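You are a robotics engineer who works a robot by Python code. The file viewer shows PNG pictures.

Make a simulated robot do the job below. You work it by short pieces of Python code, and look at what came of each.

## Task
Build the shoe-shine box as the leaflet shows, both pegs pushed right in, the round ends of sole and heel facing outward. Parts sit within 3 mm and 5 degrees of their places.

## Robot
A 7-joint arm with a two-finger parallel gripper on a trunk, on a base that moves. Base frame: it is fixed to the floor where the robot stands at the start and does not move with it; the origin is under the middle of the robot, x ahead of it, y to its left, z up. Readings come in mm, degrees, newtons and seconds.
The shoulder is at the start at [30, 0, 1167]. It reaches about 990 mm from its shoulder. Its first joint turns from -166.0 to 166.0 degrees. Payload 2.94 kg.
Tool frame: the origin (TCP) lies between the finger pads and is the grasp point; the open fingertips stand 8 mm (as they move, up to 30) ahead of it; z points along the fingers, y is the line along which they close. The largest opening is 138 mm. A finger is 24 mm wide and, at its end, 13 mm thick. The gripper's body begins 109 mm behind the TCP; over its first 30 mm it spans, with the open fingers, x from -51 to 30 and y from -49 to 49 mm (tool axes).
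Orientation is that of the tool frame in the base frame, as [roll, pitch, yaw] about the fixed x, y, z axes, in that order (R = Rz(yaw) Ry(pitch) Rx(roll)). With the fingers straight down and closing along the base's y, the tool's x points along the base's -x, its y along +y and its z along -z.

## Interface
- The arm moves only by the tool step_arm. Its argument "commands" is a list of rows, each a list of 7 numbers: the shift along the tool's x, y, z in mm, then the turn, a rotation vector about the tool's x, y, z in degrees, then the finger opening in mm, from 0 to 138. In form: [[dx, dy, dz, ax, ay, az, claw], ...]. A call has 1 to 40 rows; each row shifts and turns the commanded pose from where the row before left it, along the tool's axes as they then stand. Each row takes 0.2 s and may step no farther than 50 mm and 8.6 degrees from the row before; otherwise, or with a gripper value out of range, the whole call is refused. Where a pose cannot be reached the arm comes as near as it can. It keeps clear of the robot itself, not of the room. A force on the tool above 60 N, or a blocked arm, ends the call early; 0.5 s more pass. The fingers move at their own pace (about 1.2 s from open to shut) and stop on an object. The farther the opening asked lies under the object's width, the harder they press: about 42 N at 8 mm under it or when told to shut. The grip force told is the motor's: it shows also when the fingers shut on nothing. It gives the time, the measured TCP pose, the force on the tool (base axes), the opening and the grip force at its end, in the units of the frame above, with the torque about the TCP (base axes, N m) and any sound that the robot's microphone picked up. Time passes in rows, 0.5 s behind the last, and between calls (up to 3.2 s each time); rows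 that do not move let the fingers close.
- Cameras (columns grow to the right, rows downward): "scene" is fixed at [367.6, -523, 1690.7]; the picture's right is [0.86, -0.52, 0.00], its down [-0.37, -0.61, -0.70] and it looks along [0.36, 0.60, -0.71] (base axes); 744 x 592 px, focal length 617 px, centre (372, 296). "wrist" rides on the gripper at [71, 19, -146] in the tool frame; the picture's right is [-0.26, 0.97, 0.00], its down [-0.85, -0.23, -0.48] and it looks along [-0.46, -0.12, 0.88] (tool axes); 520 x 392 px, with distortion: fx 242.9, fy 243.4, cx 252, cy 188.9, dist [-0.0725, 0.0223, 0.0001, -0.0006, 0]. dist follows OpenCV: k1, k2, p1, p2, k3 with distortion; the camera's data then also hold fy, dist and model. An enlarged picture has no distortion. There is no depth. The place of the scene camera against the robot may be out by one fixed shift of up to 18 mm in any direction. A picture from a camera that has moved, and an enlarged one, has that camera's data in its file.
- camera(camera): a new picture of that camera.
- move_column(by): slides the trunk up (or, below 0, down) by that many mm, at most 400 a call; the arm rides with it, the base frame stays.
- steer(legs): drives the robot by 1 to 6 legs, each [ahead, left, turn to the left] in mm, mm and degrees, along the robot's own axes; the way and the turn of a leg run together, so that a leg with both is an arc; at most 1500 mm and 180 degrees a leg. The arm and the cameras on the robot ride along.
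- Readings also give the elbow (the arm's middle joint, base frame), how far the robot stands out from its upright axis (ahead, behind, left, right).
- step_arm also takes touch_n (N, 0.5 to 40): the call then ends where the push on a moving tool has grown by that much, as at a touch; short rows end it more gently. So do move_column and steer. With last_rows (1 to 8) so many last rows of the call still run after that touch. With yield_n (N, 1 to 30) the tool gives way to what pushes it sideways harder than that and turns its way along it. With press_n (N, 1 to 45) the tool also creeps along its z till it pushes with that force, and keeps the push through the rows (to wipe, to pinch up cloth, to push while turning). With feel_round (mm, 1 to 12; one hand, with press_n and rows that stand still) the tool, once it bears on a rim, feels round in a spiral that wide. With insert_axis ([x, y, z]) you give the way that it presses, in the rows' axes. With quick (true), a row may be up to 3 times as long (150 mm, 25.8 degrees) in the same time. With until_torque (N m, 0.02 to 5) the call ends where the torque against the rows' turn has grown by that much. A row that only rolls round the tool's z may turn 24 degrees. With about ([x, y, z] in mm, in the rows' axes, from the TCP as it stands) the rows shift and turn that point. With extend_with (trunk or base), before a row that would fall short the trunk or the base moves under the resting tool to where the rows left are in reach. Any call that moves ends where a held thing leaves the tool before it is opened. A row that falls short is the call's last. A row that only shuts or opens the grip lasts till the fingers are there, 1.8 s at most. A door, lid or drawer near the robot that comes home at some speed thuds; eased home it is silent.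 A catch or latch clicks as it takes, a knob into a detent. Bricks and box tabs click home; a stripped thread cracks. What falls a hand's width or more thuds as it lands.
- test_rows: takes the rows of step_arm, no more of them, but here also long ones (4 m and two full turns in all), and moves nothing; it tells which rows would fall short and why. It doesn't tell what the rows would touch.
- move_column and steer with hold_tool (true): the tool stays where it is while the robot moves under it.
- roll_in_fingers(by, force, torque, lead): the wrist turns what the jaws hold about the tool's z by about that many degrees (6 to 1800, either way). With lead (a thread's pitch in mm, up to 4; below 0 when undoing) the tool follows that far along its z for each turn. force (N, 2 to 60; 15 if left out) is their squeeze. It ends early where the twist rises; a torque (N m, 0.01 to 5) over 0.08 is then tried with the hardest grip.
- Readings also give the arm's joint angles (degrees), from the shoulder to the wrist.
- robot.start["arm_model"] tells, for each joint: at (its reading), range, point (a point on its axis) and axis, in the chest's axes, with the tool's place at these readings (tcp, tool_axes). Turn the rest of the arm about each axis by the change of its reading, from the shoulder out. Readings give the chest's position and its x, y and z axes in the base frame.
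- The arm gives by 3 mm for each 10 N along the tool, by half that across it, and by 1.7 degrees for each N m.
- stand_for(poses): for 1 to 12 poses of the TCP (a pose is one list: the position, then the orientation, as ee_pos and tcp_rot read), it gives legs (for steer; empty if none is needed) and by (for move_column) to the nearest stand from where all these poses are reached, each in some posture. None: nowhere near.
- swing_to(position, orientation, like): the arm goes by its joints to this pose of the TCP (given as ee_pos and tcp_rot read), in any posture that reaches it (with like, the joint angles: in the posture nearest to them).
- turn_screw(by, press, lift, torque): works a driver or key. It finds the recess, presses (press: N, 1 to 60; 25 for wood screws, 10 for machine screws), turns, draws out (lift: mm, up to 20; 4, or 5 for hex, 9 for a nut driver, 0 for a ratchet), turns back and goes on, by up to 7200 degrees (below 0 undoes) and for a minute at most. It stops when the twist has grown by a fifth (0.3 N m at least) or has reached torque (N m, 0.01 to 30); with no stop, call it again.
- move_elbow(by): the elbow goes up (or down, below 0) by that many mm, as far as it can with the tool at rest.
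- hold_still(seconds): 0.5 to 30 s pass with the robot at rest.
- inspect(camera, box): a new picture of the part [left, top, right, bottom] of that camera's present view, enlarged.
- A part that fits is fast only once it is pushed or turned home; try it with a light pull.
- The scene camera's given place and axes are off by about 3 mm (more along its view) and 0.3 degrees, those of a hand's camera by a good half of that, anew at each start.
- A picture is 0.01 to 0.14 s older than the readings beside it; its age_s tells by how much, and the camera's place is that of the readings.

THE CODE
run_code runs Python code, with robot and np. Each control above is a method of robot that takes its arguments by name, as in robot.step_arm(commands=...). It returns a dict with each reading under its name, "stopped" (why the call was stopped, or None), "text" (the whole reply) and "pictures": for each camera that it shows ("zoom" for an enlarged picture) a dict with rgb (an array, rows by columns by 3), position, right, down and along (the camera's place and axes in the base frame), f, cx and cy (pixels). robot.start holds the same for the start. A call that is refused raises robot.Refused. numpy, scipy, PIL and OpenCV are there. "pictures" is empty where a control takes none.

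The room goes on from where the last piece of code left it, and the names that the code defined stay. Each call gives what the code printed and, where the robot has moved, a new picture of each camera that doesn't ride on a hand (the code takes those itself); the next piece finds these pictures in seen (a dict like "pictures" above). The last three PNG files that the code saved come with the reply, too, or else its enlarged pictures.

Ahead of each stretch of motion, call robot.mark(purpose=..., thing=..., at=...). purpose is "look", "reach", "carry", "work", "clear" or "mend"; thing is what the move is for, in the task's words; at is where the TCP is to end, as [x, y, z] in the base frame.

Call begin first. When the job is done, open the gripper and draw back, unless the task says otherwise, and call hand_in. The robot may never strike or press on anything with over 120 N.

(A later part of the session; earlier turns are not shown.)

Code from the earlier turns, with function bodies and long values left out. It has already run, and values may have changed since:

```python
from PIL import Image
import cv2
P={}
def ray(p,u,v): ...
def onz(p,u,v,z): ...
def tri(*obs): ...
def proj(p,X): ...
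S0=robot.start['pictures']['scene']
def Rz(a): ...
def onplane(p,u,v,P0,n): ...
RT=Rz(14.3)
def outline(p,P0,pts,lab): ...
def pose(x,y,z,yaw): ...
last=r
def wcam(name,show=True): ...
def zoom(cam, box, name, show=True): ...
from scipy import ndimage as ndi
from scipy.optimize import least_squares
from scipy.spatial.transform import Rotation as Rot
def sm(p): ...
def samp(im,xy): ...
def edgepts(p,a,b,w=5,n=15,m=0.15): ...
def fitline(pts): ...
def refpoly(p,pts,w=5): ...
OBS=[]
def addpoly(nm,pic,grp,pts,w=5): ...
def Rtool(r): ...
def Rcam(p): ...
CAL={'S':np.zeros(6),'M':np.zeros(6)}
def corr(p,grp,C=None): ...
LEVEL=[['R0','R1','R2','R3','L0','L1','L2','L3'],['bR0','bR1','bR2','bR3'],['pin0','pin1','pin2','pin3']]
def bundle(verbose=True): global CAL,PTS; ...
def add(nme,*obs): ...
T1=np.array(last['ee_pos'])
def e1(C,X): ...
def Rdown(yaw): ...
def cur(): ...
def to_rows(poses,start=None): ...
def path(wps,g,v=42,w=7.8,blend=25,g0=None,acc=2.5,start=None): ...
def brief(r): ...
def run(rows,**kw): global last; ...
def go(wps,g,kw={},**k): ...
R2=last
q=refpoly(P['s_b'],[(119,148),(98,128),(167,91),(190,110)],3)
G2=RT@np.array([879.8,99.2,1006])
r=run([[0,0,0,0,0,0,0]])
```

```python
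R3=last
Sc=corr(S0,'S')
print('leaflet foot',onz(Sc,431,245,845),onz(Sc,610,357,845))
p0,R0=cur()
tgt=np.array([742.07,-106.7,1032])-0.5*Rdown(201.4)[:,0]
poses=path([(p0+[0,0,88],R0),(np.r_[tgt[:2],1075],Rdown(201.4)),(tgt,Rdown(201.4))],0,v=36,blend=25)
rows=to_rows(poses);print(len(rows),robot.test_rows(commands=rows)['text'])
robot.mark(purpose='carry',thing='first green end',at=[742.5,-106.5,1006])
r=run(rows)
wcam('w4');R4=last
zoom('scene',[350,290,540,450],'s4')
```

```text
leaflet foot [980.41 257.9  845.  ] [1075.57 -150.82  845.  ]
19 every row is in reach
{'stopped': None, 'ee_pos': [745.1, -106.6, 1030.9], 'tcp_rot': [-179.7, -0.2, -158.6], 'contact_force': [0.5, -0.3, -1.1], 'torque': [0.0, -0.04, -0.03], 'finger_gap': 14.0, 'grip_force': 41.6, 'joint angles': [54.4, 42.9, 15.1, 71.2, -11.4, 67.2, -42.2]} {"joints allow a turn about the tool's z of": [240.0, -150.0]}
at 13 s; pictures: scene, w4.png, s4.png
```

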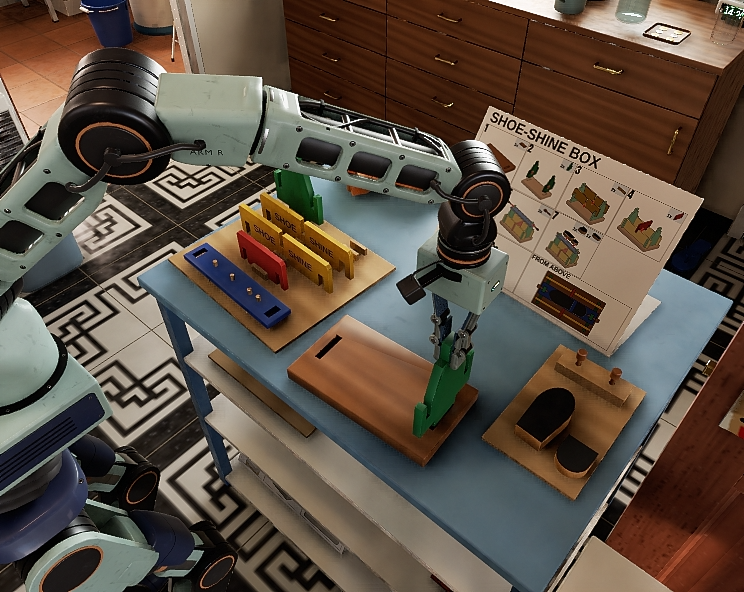

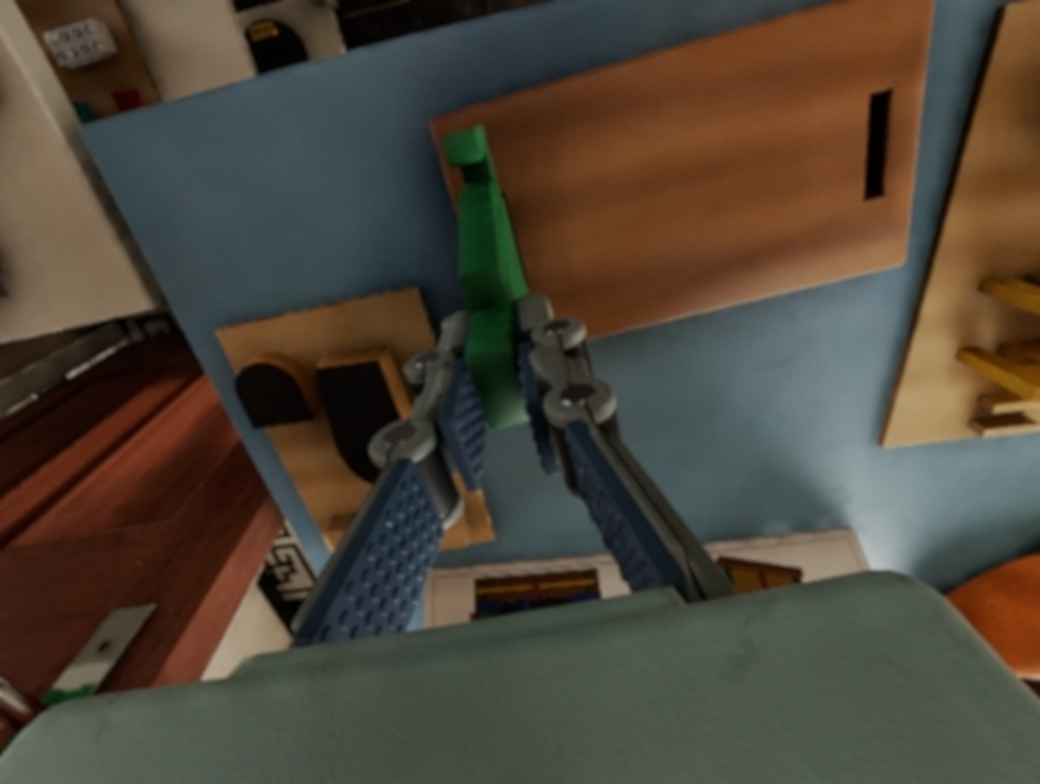

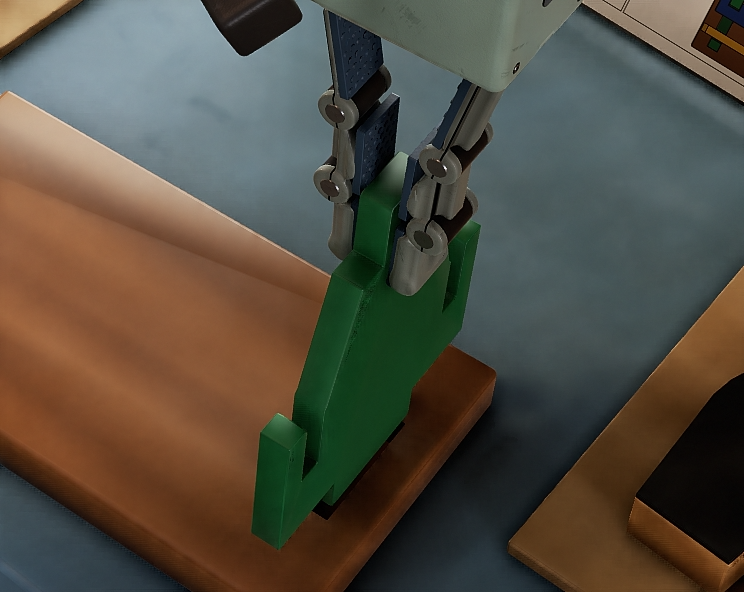

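```python
zoom('wrist',[165,50,345,186],'w4g')
zoom('wrist',[350,0,520,140],'w4L')
zoom('wrist',[95,135,255,255],'w4s')
zoom('scene',[380,345,504,444],'s4b',False)
zoom('scene',[275,305,490,475],'s4base',False)
```

```text
at 13 s; pictures: w4g.png, w4L.png, w4s.png
```

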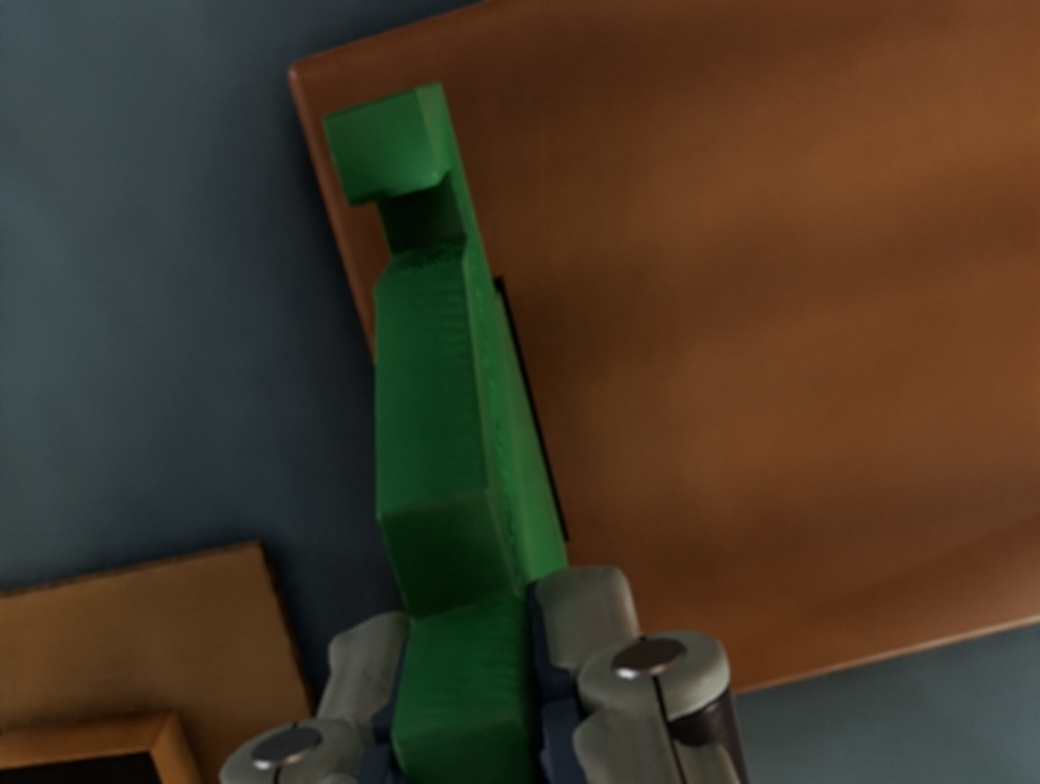

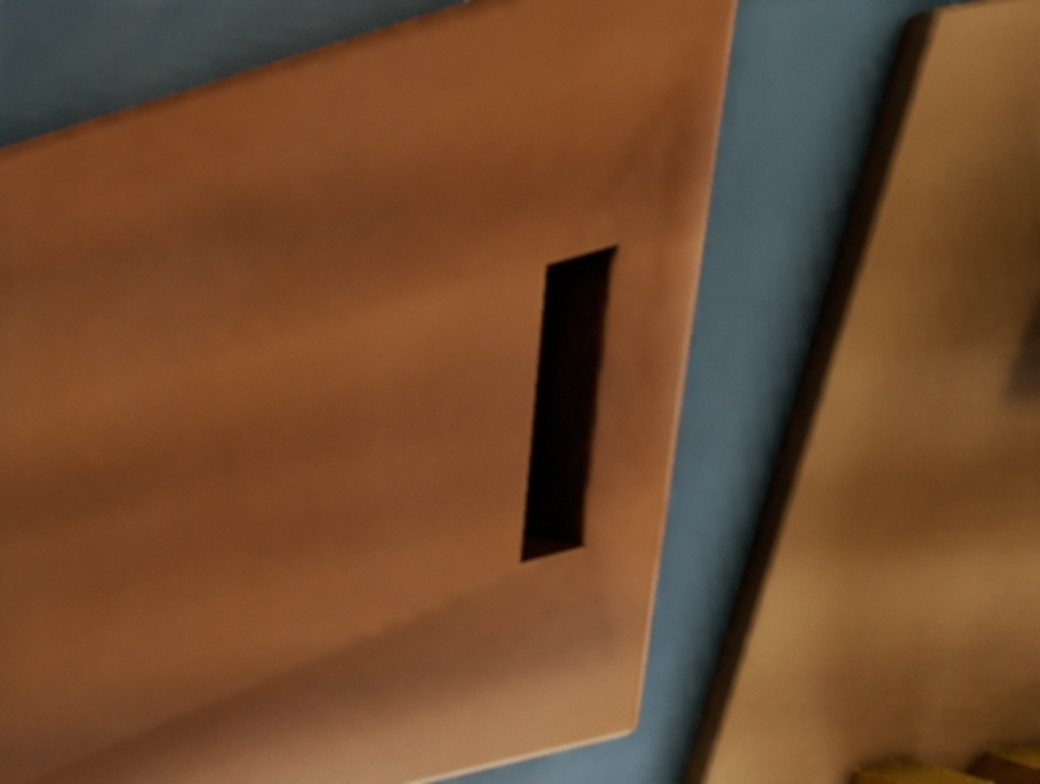

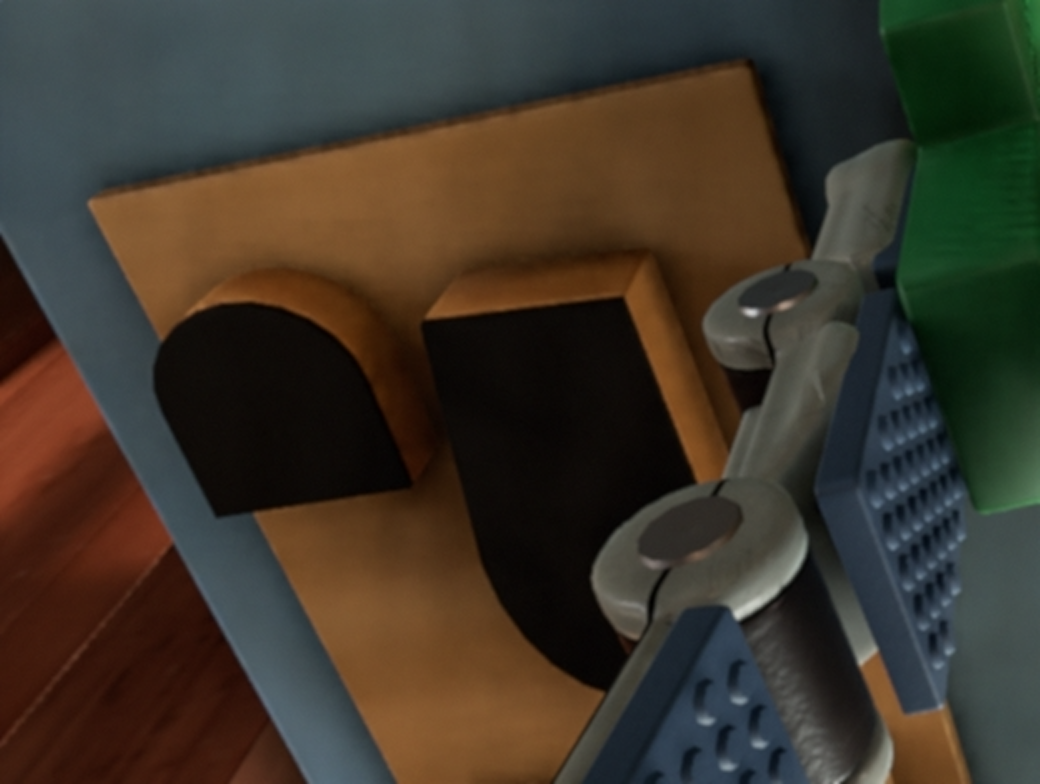

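```python
addpoly('L','w4L','w4',[(546,265),(619,243),(583,546),(521,562)],4)
add('R1',('w4g','w4',502,276));add('R2',('w4g','w4',569,539))
OBS[:]=[o for o in OBS if not(o[0] in('R3','R0') and o[1]=='w1R')]
add('R3',('w1R','w1',536,547));add('R0',('w1R','w1',407,301))
add('sole0',('w4s','w4',422,322),('s_sole','S',270,350));add('sole1',('w4s','w4',622,298),('s_sole','S',126,246))
add('heel0',('w4s','w4',217,517),('s_sole','S',590,415));add('heel1',('w4s','w4',411,488),('s_sole','S',424,306))
bundle(False);print({k:PTS[k] for k in PTS if k[0] in 'RLsh'})
DIM=dict(gW=69.8,gT=13.3,gtw=30,gtd=18,gear=70,gs0=47,gs1=57.6,gsd=35,gsh=124.5,gsw=28,gtop=157.5,gtt=13.5,
         bS=114.8,bsw=7.15,bsl=30.3,bL=140,bW=79,
         yL=139,yT=9.3,yH=70,ys=7.6,yn=5.3,yS=114.8, rL=69.8,rT=9.3,rS=52.3,rs=5.3,
         uL=134,uW=27.5,uT=12,usl=14.15,usw=7.15)
MP=np.array([[1,0,0],[0,0,-1],[0,1,0.]]) # (a,b,c)->(x,y,z) for upright panels
def mirror(h): h=np.array(h,float);return np.r_[h,(h*[-1,1])[::-1]]
def rect(cx,cy,a,b): return np.array([[cx-a,cy-b],[cx+a,cy-b],[cx+a,cy+b],[cx-a,cy+b]],float)
def shape(kind,D):
    d=type('d',(),D)
    if kind=='green':
        return [mirror([(d.gtw,-d.gtd),(d.gtw,0),(d.gW,0),(d.gW,d.gear),(d.gs1,d.gear),(d.gs1,d.gsd),(d.gs0,d.gsd),(d.gs0,d.gear),(d.gsw,d.gsh),(d.gtt,d.gsh),(d.gtt,d.gtop)])],-d.gT/2,d.gT/2,MP
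    if kind=='yellow':
        return [mirror([(d.yS-d.ys,0),(d.yS-d.ys,35),(d.yS+d.ys,35),(d.yS+d.ys,0),(d.yL,0),(d.yL,d.yH-6),(d.yL-6,d.yH),(d.yn,d.yH),(d.yn,35)])],-d.yT/2,d.yT/2,MP
    if kind=='red':
        return [mirror([(d.rS-d.rs,0),(d.rS-d.rs,35),(d.rS+d.rs,35),(d.rS+d.rs,0),(d.rL,0),(d.rL,d.yH-6),(d.rL-6,d.yH)])],-d.rT/2,d.rT/2,MP
    if kind=='base':
        return [rect(0,0,d.bW,d.bL),rect(0,d.bS,d.bsl,d.bsw),rect(0,-d.bS,d.bsl,d.bsw)],-22,0,np.eye(3)
    if kind=='blue':
        return [rect(0,0,d.uW,d.uL),rect(0,d.bS,d.usl,d.usw),rect(0,-d.bS,d.usl,d.usw)],-d.uT,0,np.eye(3)
    return SHAPES[kind](d)
SHAPES={}
def edges(kind,D):
    loops,c0,c1,M=shape(kind,D);E=[]
    for L in loops:
        for i in range(len(L)):
            a,b=L[i],L[(i+1)%len(L)]
            E.append([[*a,c1],[*b,c1]])
            if kind not in('base','sole','heel'): E+=[[[*a,c0],[*b,c0]],[[*a,c0],[*a,c1]]]
    return np.array(E)@M.T
_mask={}
def blocked(kind,T,R,X,cam,shrink):
    loops,c0,c1,M=shape(kind,DIM);key=(kind,shrink,round(sum(DIM.values()),3))
    if key not in _mask:
        m=np.zeros((1600,1600),np.uint8);cv2.fillPoly(m,[np.round(L*4+800).astype(np.int32) for L in loops],1)
        k=np.ones((2*int(abs(shrink)*4)+1,)*2,np.uint8);_mask[key]=cv2.erode(m,k) if shrink>0 else cv2.dilate(m,k)
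    m=_mask[key];A=(X-T)@R@M;C=(cam-T)@R@M;d=C-A;d/=np.linalg.norm(d,axis=1)[:,None]
    t0=(c0+shrink-A[:,2])/d[:,2];t1=(c1-shrink-A[:,2])/d[:,2];lo=np.clip(np.minimum(t0,t1),0,300);hi=np.clip(np.maximum(t0,t1),0,300)
    tt=lo[:,None]+(hi-lo)[:,None]*np.linspace(0,1,40);Q=A[:,None,:2]+tt[...,None]*d[:,None,:2]
    I=np.clip(np.round(Q*4+800).astype(int),0,1599)
    return (m[I[...,1],I[...,0]].any(1))&(hi>lo)
def gripblocked(rd,X,cam,wrist):
    if rd is None: return np.zeros(len(X),bool)
    R=Rtool(rd);T=np.array(rd['ee_pos']);g=rd['finger_gap']/2;A=(X-T)@R;C=(cam-T)@R;d=C-A;out=np.zeros(len(X),bool)
    bx=[([-14,g-1,-12],[14,g+16,31]),([-18,g-1,-125],[18,g+29,3])]
    bx+=[([a[0],-b[1],a[2]],[b[0],-a[1],b[2]]) for a,b in bx]
    bx.append(([-33,-52,-200],[33,52,-107]))
    if not wrist: bx.append(([30,-10,-185],[100,48,-125]))
    for a,b in bx:
        t0=(np.array(a)-A)/d;t1=(np.array(b)-A)/d
        out|=np.maximum(np.minimum(t0,t1).max(1),0)<np.minimum(np.maximum(t0,t1).min(1),1)
    return out
def fit(objs,pics,free,dims=(),ws=(7,4,3),over=(),Sprior=(.3,.02),shot=(.4,.08),quiet=False):
    """objs: name->[kind,T,R]; pics: [(pic,grp,reading,[names or None])]; free: name->sigma6"""
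    grps=sorted(set(p[1] for p in pics));fn=list(free);C0={k:v.copy() for k,v in CAL.items()}
    for g in grps: C0.setdefault(g,np.zeros(6))
    sig=np.concatenate([np.array(free[k],float) for k in fn]+[np.repeat(Sprior if g=='S' else shot,3) for g in grps]+[np.ones(len(dims))*1.0])
    def un(x):
        O={k:list(v) for k,v in objs.items()}
        for i,k in enumerate(fn):
            O[k][1]=objs[k][1]+objs[k][2]@x[6*i:6*i+3];O[k][2]=objs[k][2]@Rot.from_rotvec(x[6*i+3:6*i+6],degrees=True).as_matrix()
        C=dict(C0);o=6*len(fn)
        for i,g in enumerate(grps): C[g]=C0[g]+x[o+6*i:o+6*i+6]
        D=dict(DIM);o+=6*len(grps)
        for i,k in enumerate(dims): D[k]=DIM[k]+x[o+i]
        return O,C,D
    x=np.zeros(len(sig))
    for w in ws:
        O,C,D=un(x);meas=[]
        for pc in pics:
            pic,g,rd=pc[:3];cam=corr(P[pic],g,C);H,Wd=cam['rgb'].shape[:2];pres=pc[3] if len(pc)>3 else list(O)
            for k in fn:
                if k not in pres: continue
                kind,T,R=O[k];E=edges(kind,D)@R.T+T;ei=[];fr=[]
                for i,(a,b) in enumerate(E):
                    if min((a-cam['position'])@cam['along'],(b-cam['position'])@cam['along'])<20: continue
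                    l=np.linalg.norm(np.diff(proj(cam,np.array([a,b])),axis=0))
                    if l<12: continue
                    nn=int(min(40,max(2,l/7)));f_=np.linspace(4/l,1-4/l,nn);ei+=[i]*nn;fr+=list(f_)
                if not ei: continue
                ei=np.array(ei);fr=np.array(fr)[:,None];X=E[ei,0]*(1-fr)+E[ei,1]*fr;uv=proj(cam,X)
                ok=(uv[:,0]>8)&(uv[:,0]<Wd-8)&(uv[:,1]>8)&(uv[:,1]<H-8)&~gripblocked(rd,X,cam['position'],g!='S')
                for k2 in pres: ok&=~blocked(*O[k2],X,cam['position'],.3 if k2==k else -.6)
                if not ok.any(): continue
                ei,fr,X,uv=ei[ok],fr[ok],X[ok],uv[ok]
                t=proj(cam,X+(E[ei,1]-E[ei,0])*.001)-uv;t/=np.linalg.norm(t,axis=1)[:,None];nn=t[:,::-1]*[-1,1]
                s=np.arange(-w-1,w+1.01,.25)
                v=sum(samp(sm(P[pic]),uv[:,None]+j*t[:,None]+s[None,:,None]*nn[:,None]) for j in(-2,0,2))/3
                gm=ndi.gaussian_filter1d(np.linalg.norm(np.gradient(v,axis=1),axis=2),2.5,axis=1)*4
                i=gm.argmax(1);good=(gm.max(1)>(3.5 if g=='S' else 2.0))&(i>2)&(i<len(s)-3)
                meas.append((pic,g,k,ei[good],fr[good],(uv+s[i][:,None]*nn)[good],nn[good]))
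        def f(x):
            O,C,D=un(x);res=[];Es={k:edges(O[k][0],D)@O[k][2].T+O[k][1] for k in fn};cc={pc[0]:corr(P[pc[0]],pc[1],C) for pc in pics}
            for pic,g,k,ei,fr,uv,nn in meas:
                E=Es[k];e=((proj(cc[pic],E[ei,0]*(1-fr)+E[ei,1]*fr)-uv)*nn).sum(1)
                res.append(np.sign(e)*np.sqrt(np.log1p(e*e))/1.6)
            return np.concatenate(res+[x/sig])
        s_=least_squares(f,x,max_nfev=12);x=s_.x
    O,C,D=un(x);sd=np.sqrt(np.diag(np.linalg.inv(s_.jac.T@s_.jac)))
    if not quiet:
        print('n',len(s_.fun)-len(x),'med px',(np.median(np.abs(s_.fun[:-len(x)]))*1.6).round(2))
        for i,k in enumerate(fn): print(k,O[k][1],Rot.from_matrix(O[k][2]).as_euler('xyz',degrees=True),'sd',sd[6*i:6*i+6])
        for g in grps: print(' cam',g,C[g]-C0[g])
        if dims: print({k:round(float(D[k]),2) for k in dims})
    for pic in over:
        im=P[pic]['rgb'].copy()
        for pc,g,k,ei,fr,uv,nn in meas:
            if pc!=pic: continue
            E=edges(O[k][0],D)@O[k][2].T+O[k][1];q=proj(corr(P[pic],g,C),E[ei,0]*(1-fr)+E[ei,1]*fr)
            for a,e in zip(q,((q-uv)*nn).sum(1)): cv2.circle(im,(int(a[0]),int(a[1])),1,(255,255,255) if abs(e)<1.2 else (255,0,255),-1)
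        Image.fromarray(im).save('o_'+pic+'.png')
    return O,C,D
def rel(A,B): return A[2].T@(B[1]-A[1]),Rot.from_matrix(A[2].T@B[2]).as_euler('xyz',degrees=True)
bc=np.mean([PTS[k] for k in LEVEL[0]],0);print(bc)
gT=RT@np.array([879.3,99.2,bc[2]+.3]);gR=Rz(104.3-180)
hold=(Rtool(R3).T@(gT-R3['ee_pos']),Rtool(R3).T@gR)
def held(rd,h): return np.array(rd['ee_pos'])+Rtool(rd)@h[0],Rtool(rd)@h[1]
objs={'base':['base',bc,Rz(21.4)],'g':['green',*held(R4,hold)],'g0':['green',gT,gR],'g3':['green',gT,gR]}
F=[2,2,2,.5,.5,.5]
pics=[('s_base','S',None,['base']),('s4b','S',R4,['base','g']),('s4','S',R4,['base','g']),('w4g','w4',R4,['base','g']),('w4L','w4',R4,['base']),('w1R','w1',None,['base']),('w1L','w1',None,['base']),('s_g2','S',None,['g0']),('w2g','w2',R2,['g0']),('w3g','w3',R3,['g3']),('s3','S',R3,['g3'])]
O,C,D=fit(objs,pics,{'base':[2,2,2,.02,.02,.5],'g':F,'g0':F,'g3':F},dims=[k for k in DIM if k[0] in 'gb'],over=['s4b','w4g','s_g2'],Sprior=(1,.05))
print(rel(O['base'],O['g']))
```

```text
L w4L 5.0
rms 0.49724934367603446 []
S [ 1.74 -2.38 -5.58  0.14  0.1   0.09] [1.93 1.87 2.59 0.07 0.1  0.08]
M [ 0.9   0.34  0.08  0.05  0.01 -0.02] [0.55 1.14 1.73 0.1  0.06 0.07]
w0 [-0.09  0.01 -0.09 -0.    0.04  0.01] [0.39 0.38 0.39 0.07 0.06 0.06]
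w1 [ 0.19  0.02  0.3  -0.02 -0.07  0.02] [0.37 0.33 0.35 0.06 0.06 0.05]
w2 [ 0.03 -0.05 -0.09  0.01 -0.01 -0.01] [0.38 0.39 0.38 0.07 0.07 0.06]
w4 [-0.13  0.02 -0.1   0.01  0.04 -0.02] [0.36 0.36 0.35 0.06 0.06 0.05]
{'L0': array([632.66,  89.88, 866.61]), 'L1': array([627.79, 102.49, 866.56]), 'L2': array([684.04, 124.6 , 866.57]), 'L3': array([688.88, 111.98, 866.61]), 'R0': array([ 716.62, -123.77,  866.58]), 'R1': array([ 711.58, -111.07,  866.6 ]), 'R2': array([767.65, -89.09, 866.6 ]), 'R3': array([ 772.89, -102.02,  866.59]), 'heel0': array([ 903.36, -285.31,  869.44]), 'heel1': array([ 889.67, -238.1 ,  869.17]), 'sole0': array([ 840.5 , -229.52,  876.09]), 'sole1': array([ 828.75, -185.32,  877.24])}
[700.26   0.38 866.59]
n 2576 med px 0.41
base [699.97  -0.27 867.02] [-0.   -0.   21.39] sd [0.34 0.31 0.55 0.02 0.02 0.04]
g [ 743.05 -107.05  892.95] [ 0.46  0.4  21.47] sd [0.32 0.3  0.51 0.04 0.07 0.05]
g0 [828.7  314.1  867.87] [  0.13   0.14 -76.02] sd [0.4  0.39 0.47 0.06 0.06 0.06]
g3 [828.47 314.1  867.81] [  1.07   0.04 -75.94] sd [0.42 0.39 0.47 0.07 0.12 0.08]
 cam S [-0.18  0.39  0.09 -0.01 -0.02 -0.01]
 cam w1 [ 0.07 -0.32  0.26 -0.06  0.03 -0.04]
 cam w2 [ 0.07  0.16  0.01  0.01 -0.01 -0.01]
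 cam w3 [-0.1   0.03 -0.01 -0.    0.06  0.05]
 cam w4 [-0.04  0.01 -0.43  0.01  0.03  0.03]
{'gW': 69.71, 'gT': 13.62, 'gtw': 29.57, 'gtd': 18.29, 'gear': 69.42, 'gs0': 45.98, 'gs1': 57.63, 'gsd': 35.05, 'gsh': 124.48, 'gsw': 27.61, 'gtop': 157.17, 'gtt': 13.81, 'bS': 114.91, 'bsw': 6.62, 'bsl': 30.17, 'bL': 139.19, 'bW': 78.99}
(array([   1.16, -115.14,   25.93]), array([0.46, 0.41, 0.08]))
at 13 s; pictures: o_s4b.png, o_w4g.png, o_s_g2.png
```

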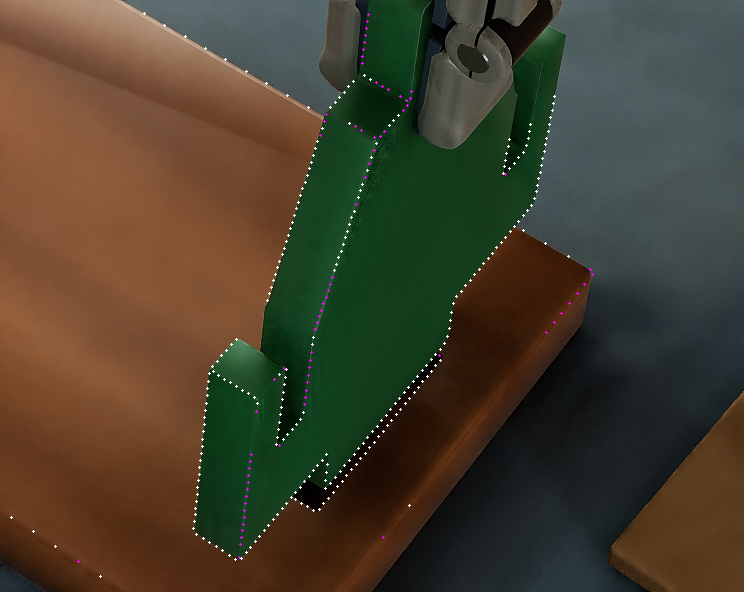

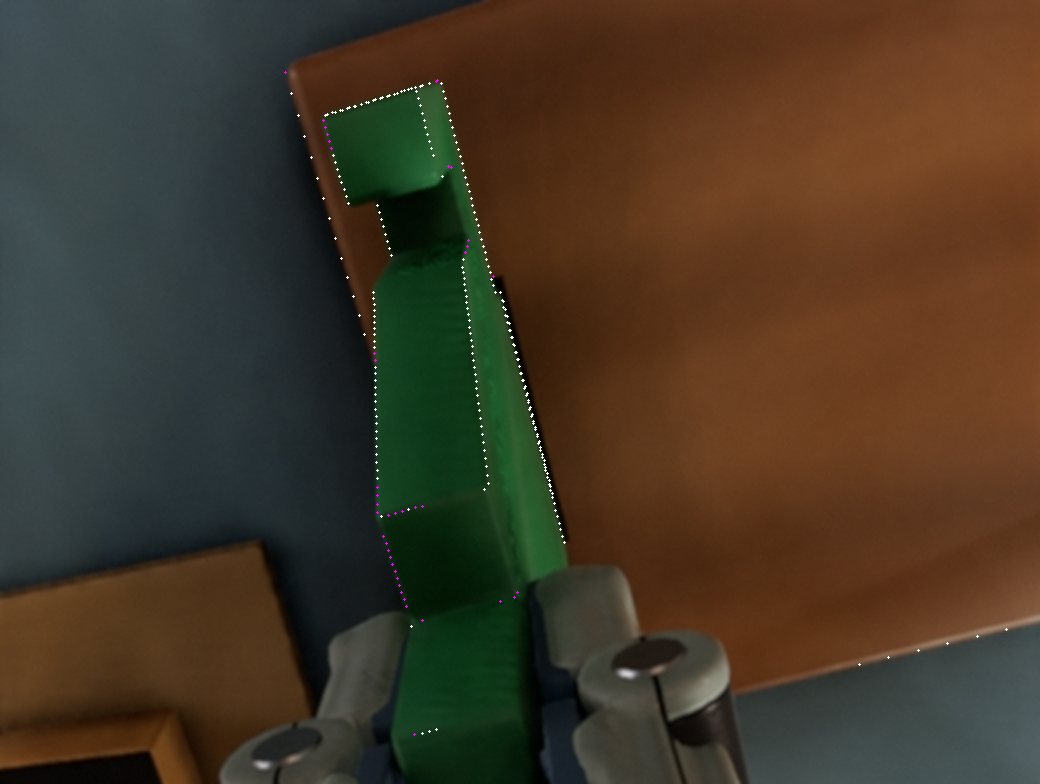

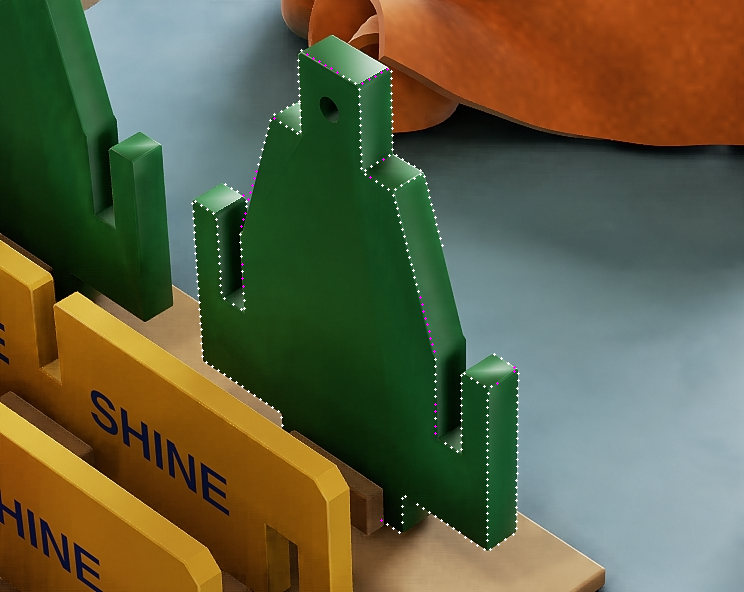

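```python
for k in DIM:
    if k[0]=='g': DIM[k]=float(D[k])
O1,C1,D1=fit({'base':O['base']},[('s_base','S',None),('w1R','w1',None),('w1L','w1',None),('w4L','w4',R4)],{'base':[2,2,2,.02,.02,.5]},dims=[k for k in DIM if k[0]=='b'],ws=(3,2),Sprior=(1,.05))
for k in DIM:
    if k[0]=='b': DIM[k]=float(D1[k])
O2,C2,D2=fit({'base':O['base'],'g':O['g']},pics[:5],{'base':[2,2,2,.02,.02,.5],'g':F},ws=(2,2))
print(rel(O2['base'],O2['g']))
def crop(pic,box,name,k=4):
    Image.fromarray(P[pic]['rgb']).crop(box).resize(((box[2]-box[0])*k,(box[3]-box[1])*k),Image.BICUBIC).save(name+'.png')
crop('w4g',(440,240,600,400),'c1');crop('s4b',(270,330,470,530),'c2')
cw=corr(P['w4g'],'w4',C2);bT,bR=O2['base'][1:]
for uv in [(502,276),(569,539)]: print(bR.T@(onz(cw,*uv,bT[2])-bT))
for uv in [(500,294),(565,541)]: print(bR.T@(onz(cw,*uv,bT[2]+7.7)-bT))
```

```text
n 577 med px 0.24
base [700.3   -0.08 867.13] [-0.   -0.   21.45] sd [0.49 0.46 0.72 0.02 0.02 0.05]
 cam S [ 0.09 -0.11  0.45  0.01 -0.02 -0.  ]
 cam w1 [ 0.04 -0.1  -0.08 -0.04 -0.03 -0.  ]
 cam w4 [-0.07  0.11  0.    0.01  0.02 -0.01]
{'bS': 114.73, 'bsw': 6.97, 'bsl': 30.19, 'bL': 139.32, 'bW': 79.09}
n 1184 med px 0.29
base [700.05  -0.05 866.57] [ 0.    0.   21.42] sd [0.35 0.33 0.35 0.02 0.02 0.04]
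g [ 743.16 -107.13  892.81] [ 0.44  0.24 21.48] sd [0.33 0.32 0.37 0.03 0.07 0.04]
 cam S [-0.04  0.01  0.07  0.   -0.01  0.  ]
 cam w4 [ 0.06 -0.02 -0.1  -0.01  0.06  0.01]
(array([   1.03, -115.42,   26.25]), array([0.44, 0.24, 0.07]))
[ -30.05 -107.56   -0.  ]
[  29.9 -107.5    0. ]
[ -27.64 -108.61    7.7 ]
[  27.71 -108.21    7.7 ]
at 13 s; pictures: c1.png, c2.png
```

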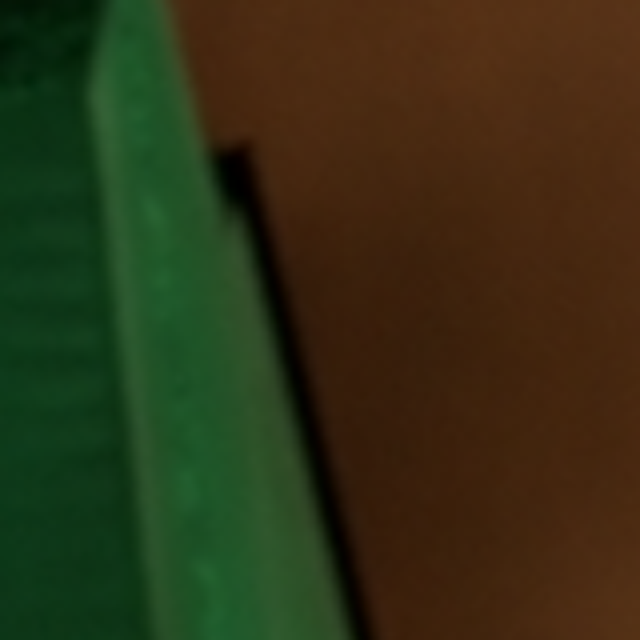

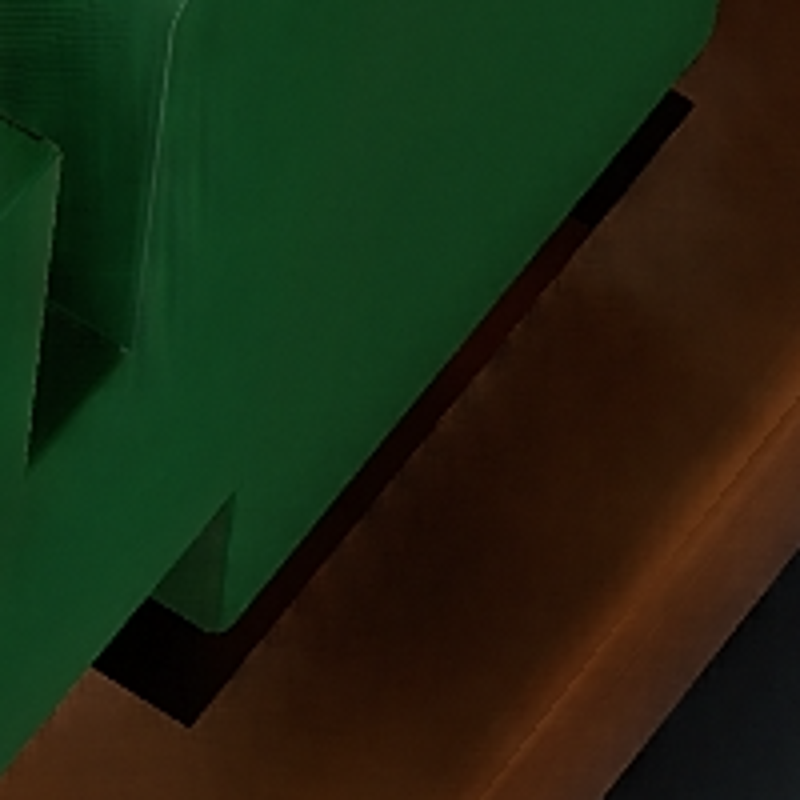

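```python
W={'base':O2['base']}
def tool_for(part,Tt,Rt):
    p,R=cur();dR=Rt@part[2].T
    return Tt+dR@(p-part[1]),dR@R
def grab(part,rd=None):
    rd=rd or last;R=Rtool(rd);return (R.T@(part[1]-rd['ee_pos']),R.T@part[2])
def inb(x,y,z,yaw=0): return W['base'][1]+W['base'][2]@np.array([x,y,z],float),W['base'][2]@Rz(yaw)
hold=grab(O2['g'])
tp=tool_for(O2['g'],*inb(0,-114.73,20.8))
print(tp[0],Rot.from_matrix(tp[1]).as_euler('xyz',degrees=True))
r=go([tp],0)
zoom('wrist',[165,50,345,186],'w5g',False);zoom('wrist',[350,0,520,140],'w5L',False);zoom('scene',[380,345,504,444],'s5b',False);zoom('scene',[350,290,540,450],'s5',False)
R5=last
FB=[1,1,.3,.02,.02,.3]
O,C,D=fit({'base':W['base'],'g':['green',*held(last,hold)]},[('s_base','S',None,['base']),('s5b','S',R5),('s5','S',R5),('w5g','w5',R5),('w5L','w5',R5)],{'base':FB,'g':F},ws=(4,2,2))
print(rel(O['base'],O['g']))
crop('w5g',(440,240,600,400),'c1');crop('s5b',(270,330,470,530),'c2')
```

```text
[ 742.98 -105.55 1025.46] [-179.26    0.04 -158.67]
{'stopped': None, 'ee_pos': [744.0, -106.9, 1024.3], 'tcp_rot': [-179.5, 0.4, -158.6], 'contact_force': [-0.4, 0.0, -1.9], 'torque': [0.01, 0.03, 0.01], 'finger_gap': 14.0, 'grip_force': 42.6, 'joint angles': [55.0, 42.5, 15.2, 72.9, -11.1, 65.4, -42.5]} {"joints allow a turn about the tool's z of": [240.0, -150.0]}
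n 1093 med px 0.29
base [700.33  -0.2  866.5 ] [ 0.    0.01 21.41] sd [0.33 0.32 0.23 0.02 0.02 0.05]
g [ 743.23 -107.64  887.45] [ 0.25 -0.47 21.43] sd [0.32 0.31 0.31 0.03 0.07 0.04]
 cam S [ 0.12 -0.22  0.17 -0.   -0.02 -0.01]
 cam w5 [-0.25  0.42 -0.22  0.03  0.04 -0.03]
(array([   0.73, -115.68,   20.96]), array([ 0.24, -0.48,  0.02]))
at 13 s; pictures: scene, c1.png, c2.png
```

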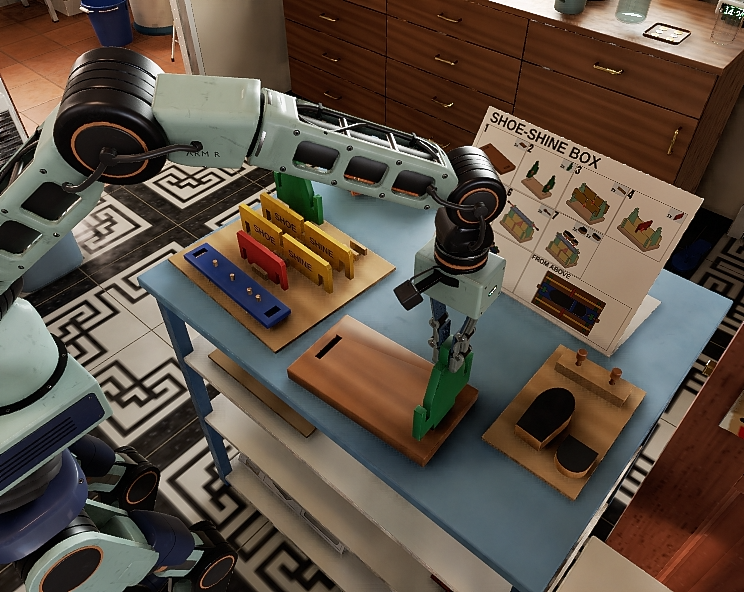

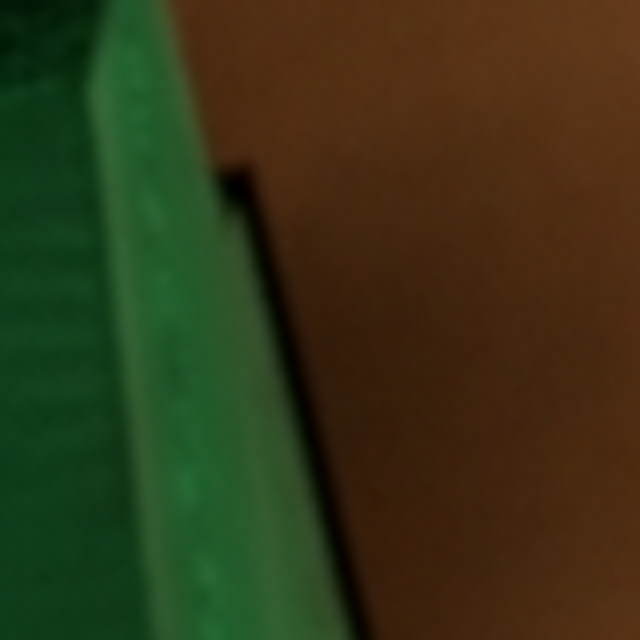

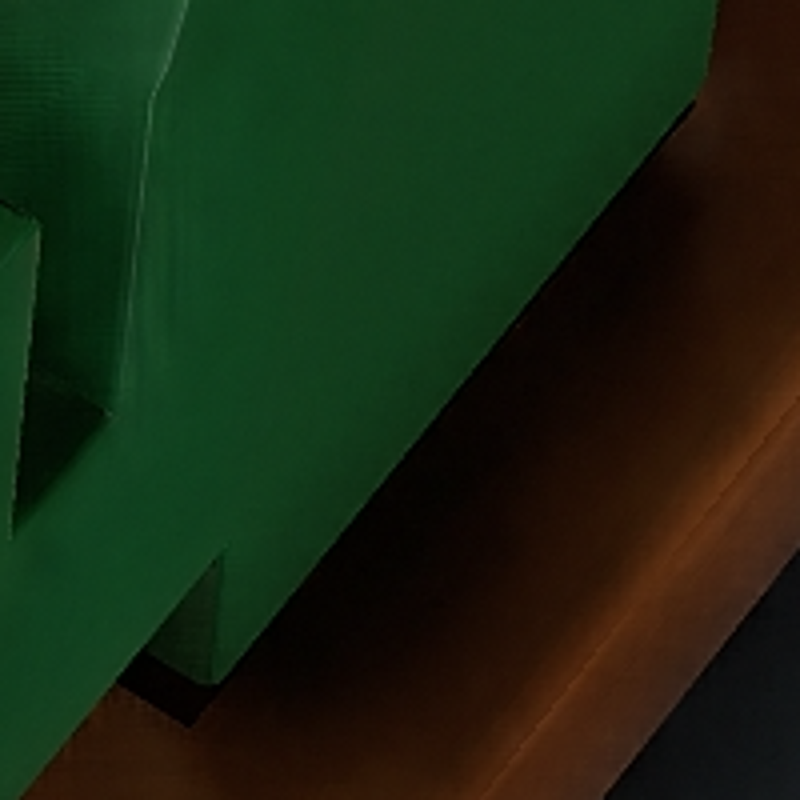

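```python
print(R4['chest axes'],R5['chest axes'],R4['chest position'],R5['chest position'])
def shift_rows(ds,g,frame=None):
    Rf=W['base'][2] if frame is None else frame;R=cur()[1]
    return [[*map(float,R.T@Rf@np.array(d,float)),0,0,0,g] for d in ds]
r=run(shift_rows([(-.85,.85,-.8),(0,0,-1.2),(0,0,-2),(0,0,-2),(0,0,-3),(0,0,-4),(0,0,-4),(0,0,-3),(0,0,-2),(0,0,-1.5)],0),touch_n=7)
print(r['text'])
NS=[5]
def snap(sboxes,wboxes,show=()):
    NS[0]+=1;n=NS[0];out=[]
    for i,b in enumerate(sboxes): zoom('scene',b,f's{n}_{i}',f's{i}' in show);out.append((f's{n}_{i}','S',last))
    for i,b in enumerate(wboxes): zoom('wrist',b,f'w{n}_{i}',f'w{i}' in show);out.append((f'w{n}_{i}',f'w{n}',last))
    print('snap',n);return out
pics=snap([[380,345,504,444],[275,305,490,475]],[[165,50,345,186],[350,0,520,140]],['s0'])
O,C,D=fit({'base':W['base'],'g':['green',*held(last,hold)]},pics,{'base':FB,'g':F},ws=(5,3,2))
print(rel(O['base'],O['g']))
```

```text
[[0.9509, 0.3095, 0.0], [-0.3095, 0.9509, 0.0], [0.0001, 0.0, 1.0]] [[0.9509, 0.3095, 0.0001], [-0.3095, 0.9509, 0.0001], [-0.0001, -0.0001, 1.0]] [183.9, 163.1, 1166.6] [183.8, 163.0, 1166.6]
{'stopped': "stopped in row 10: the force on the tool changed by as much as was asked; the commanded pose now lies on the row's line, as far along as the tool got", 'ee_pos': [742.3, -106.4, 1005.9], 'tcp_rot': [-179.7, 0.2, -158.6], 'contact_force': [1.5, 2.0, 0.9], 'torque': [0.1, -0.09, 0.0], 'finger_gap': 14.0, 'grip_force': 42.3, 'joint angles': [54.8, 43.7, 14.8, 74.1, -11.3, 63.3, -42.3]} {"joints allow a turn about the tool's z of": [250.0, -150.0], 'stopped in row 10': "the force on the tool changed by as much as was asked; the commanded pose now lies on the row's line, as far along as the tool got"}
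time_s: 16.1
ee_pos: [742.3, -106.4, 1005.9]
tcp_rot: [-179.7, 0.2, -158.6]
contact_force: [1.5, 2.0, 0.9]
torque: [0.1, -0.09, 0.0]
finger_gap: 14.0
grip_force: 42.3
joint angles: [54.8, 43.7, 14.8, 74.1, -11.3, 63.3, -42.3]
elbow: [436.8, 18.3, 1404.2]
joints allow a turn about the tool's z of: [250.0, -150.0]
trunk travel left (down, up): [-387.0, 67.0]
robot x, y, heading: [186.0, 161.0, 17.9]
stands out: [498.0, 283.0, 283.0, 479.0]
chest position: [184.0, 163.2, 1166.5]
chest axes: [[0.9509, 0.3095, -0.0002], [-0.3095, 0.9509, -0.0001], [0.0001, 0.0001, 1.0]]
stopped in row 10: the force on the tool changed by as much as was asked; the commanded pose now lies on the row's line, as far along as the tool got
snap 6
n 841 med px 0.4
base [699.7   -0.13 866.82] [-0.    0.   21.48] sd [0.33 0.32 0.23 0.02 0.02 0.06]
g [ 740.63 -106.67  867.94] [ 0.21 -0.13 21.45] sd [0.33 0.31 0.32 0.04 0.07 0.04]
 cam S [-0.08  0.13  0.02  0.    0.   -0.  ]
 cam w6 [ 0.23 -0.22 -0.49  0.02  0.09  0.08]
(array([  -0.92, -114.12,    1.12]), array([ 0.21, -0.13, -0.03]))
at 16 s; pictures: scene, s6_0.png
```

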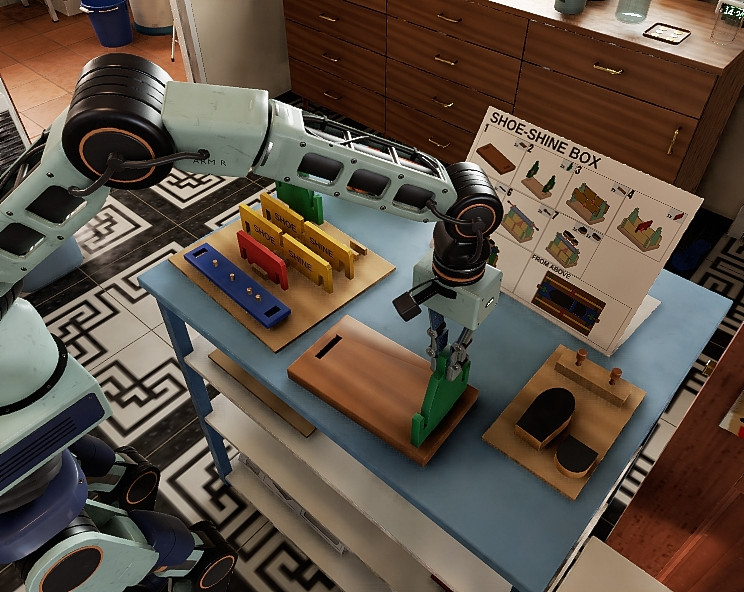

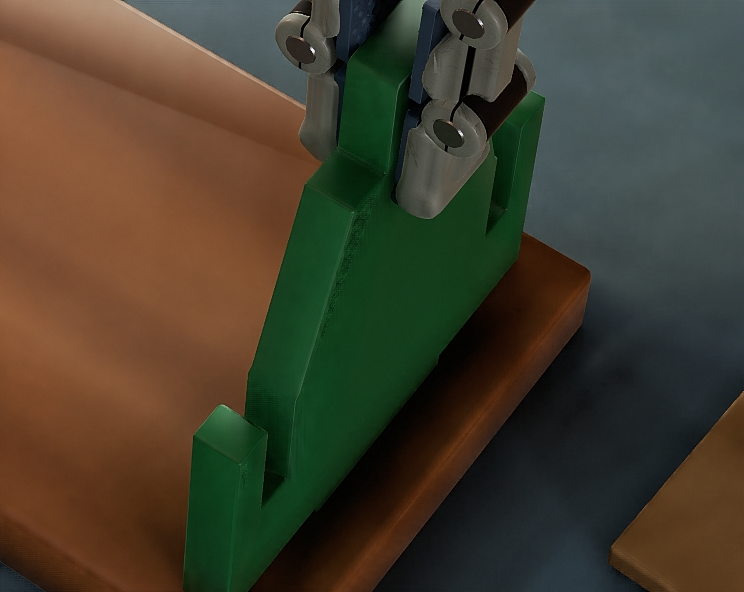

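```python
robot.mark(purpose='work',thing='first green end',at=[742.3,-106.4,1005])
r=run([[0,0,0,0,0,0,0]]*4,press_n=15)
pics=snap([[380,345,504,444],[275,305,490,475]],[[165,50,345,186],[350,0,520,140]])
O,C,D=fit({'base':W['base'],'g':['green',*held(last,hold)]},pics,{'base':FB,'g':F},ws=(5,3,2))
print(rel(O['base'],O['g']))
```

```text
{'stopped': None, 'ee_pos': [742.7, -105.2, 1004.7], 'tcp_rot': [-179.6, -0.1, -158.6], 'contact_force': [4.6, 2.7, 13.6], 'torque': [0.02, 0.18, -0.04], 'finger_gap': 14.0, 'grip_force': 41.6, 'joint angles': [54.5, 44.0, 14.6, 73.9, -11.5, 63.3, -42.1]} {'mean force': [3.62, 2.01, 9.83], "joints allow a turn about the tool's z of": [250.0, -150.0]}
snap 7
n 642 med px 0.47
base [699.74   0.16 866.61] [ 0.   0.  21.4] sd [0.33 0.34 0.23 0.02 0.02 0.05]
g [ 740.86 -106.54  866.87] [-0.05  0.23 21.47] sd [0.35 0.33 0.36 0.05 0.09 0.05]
 cam S [-0.06  0.04  0.09  0.01 -0.    0.  ]
 cam w7 [ 0.16 -0.07 -0.25 -0.06  0.    0.01]
(array([  -0.66, -114.34,    0.26]), array([-0.05,  0.22,  0.07]))
at 17 s; pictures: scene, 068_zoom.png, 069_zoom.png, 070_zoom.png
```

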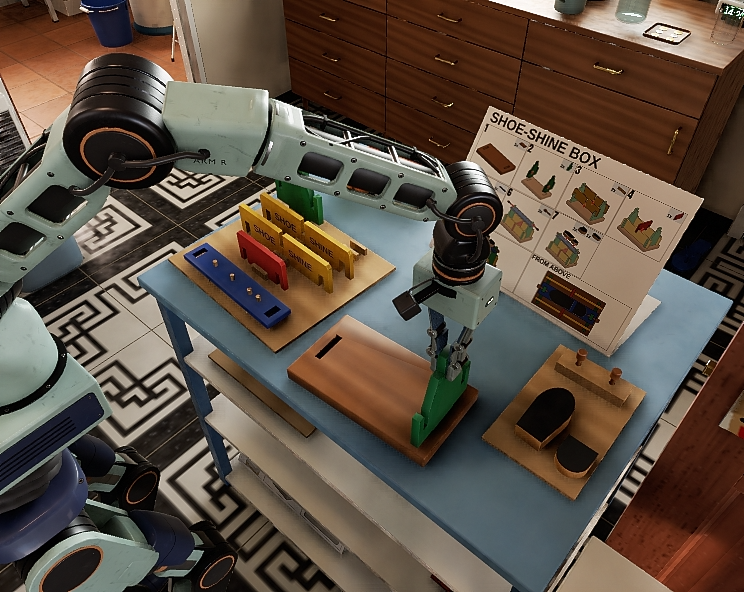

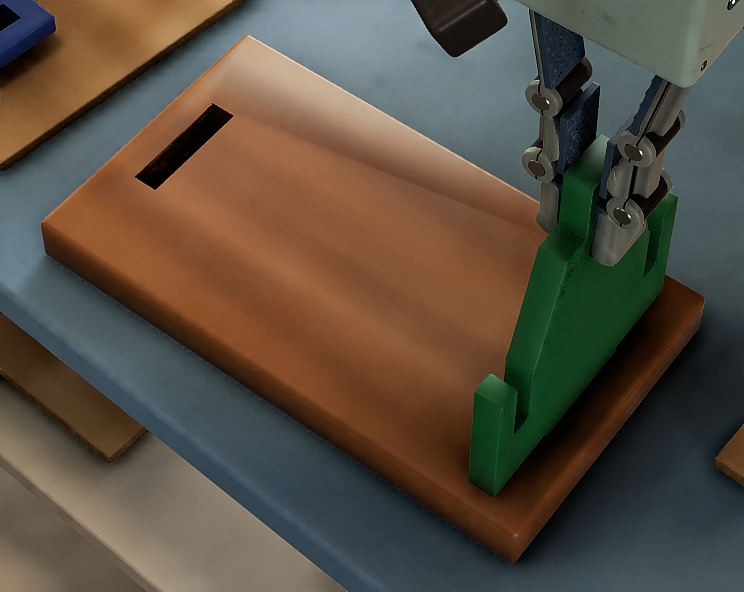

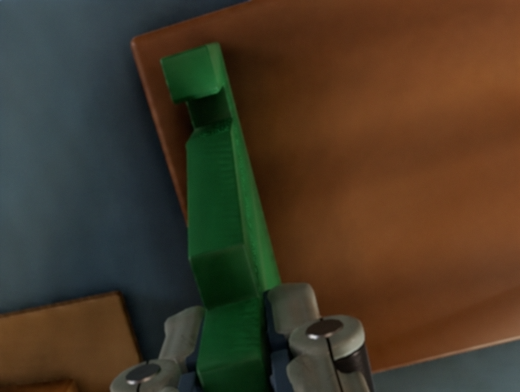

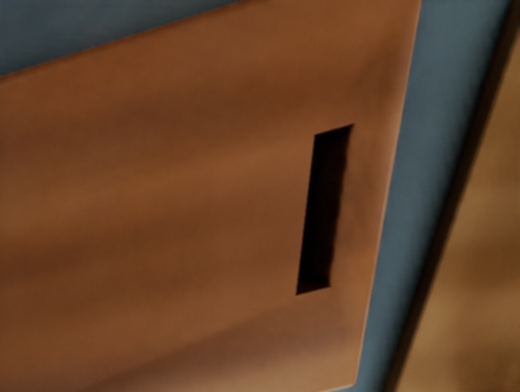

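```python
W['gR']=O['g']
Ry=Rz(14.3-90);ZT=849.3
objs={'g1':['green',RT@np.array([879.8,269.2,867.7]),Ry],'g0':['green',np.array([828.7,314.1,867.7]),Ry],
 'y1':['yellow',RT@np.array([768.6,184.2,ZT]),Ry],'y2':['yellow',RT@np.array([823.8,184.2,ZT]),Ry],'red':['red',RT@np.array([713.5,184.4,ZT]),Ry],'blue':['blue',RT@np.array([645.8,185,873.8]),RT]}
FT=[2,2,.3,.3,.05,.3]
pics=[('s_g1','S',None),('s_g2','S',None),('s_y','S',None),('s_b','S',None),('w2g','w2',R2),('w2b','w2',R2),('w2c','w2',R2),('w1B','w1',dict(ee_pos=T1,tcp_rot=[179.9,0.1,-162],finger_gap=138))]
O,C,D=fit(objs,pics,{k:FT for k in objs},dims=[k for k in DIM if k[0] in 'yru'],over=['s_y','s_b','s_g1'],ws=(6,3,2))
for k in O: print(k,RT.T@O[k][1])
```

```text
n 4635 med px 0.31
g1 [787.23 478.63 867.6 ] [  0.16   0.04 -75.96] sd [0.45 0.4  0.28 0.06 0.04 0.05]
g0 [828.56 313.95 867.43] [  0.09   0.08 -75.97] sd [0.29 0.3  0.15 0.04 0.03 0.04]
y1 [699.32 368.85 849.59] [  0.01  -0.01 -75.94] sd [0.29 0.3  0.14 0.06 0.03 0.03]
y2 [752.56 382.25 849.58] [  0.01   0.02 -75.91] sd [0.3  0.31 0.14 0.07 0.03 0.03]
red [646.08 355.36 849.84] [  0.16  -0.01 -75.95] sd [0.3  0.3  0.14 0.06 0.04 0.04]
blue [580.2  338.95 873.11] [ 0.11 -0.02 14.07] sd [0.29 0.3  0.15 0.04 0.05 0.03]
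 cam S [-0.11 -0.04  0.17 -0.01 -0.    0.  ]
 cam w1 [ 0.13 -0.26  0.05 -0.01  0.02  0.02]
 cam w2 [ 0.02  0.27 -0.42 -0.02  0.02  0.09]
{'yL': 137.38, 'yT': 9.87, 'yH': 69.27, 'ys': 7.51, 'yn': 5.33, 'yS': 114.94, 'rL': 69.51, 'rT': 9.72, 'rS': 51.92, 'rs': 5.71, 'uL': 134.26, 'uW': 27.28, 'uT': 11.42, 'usl': 14.2, 'usw': 7.22}
g1 [881.06 269.35 867.6 ]
g0 [880.44  99.57 867.43]
y1 [768.76 184.69 849.59]
y2 [823.66 184.53 849.58]
red [713.84 184.76 849.84]
blue [645.94 185.14 873.11]
at 17 s; pictures: o_s_y.png, o_s_b.png, o_s_g1.png
```

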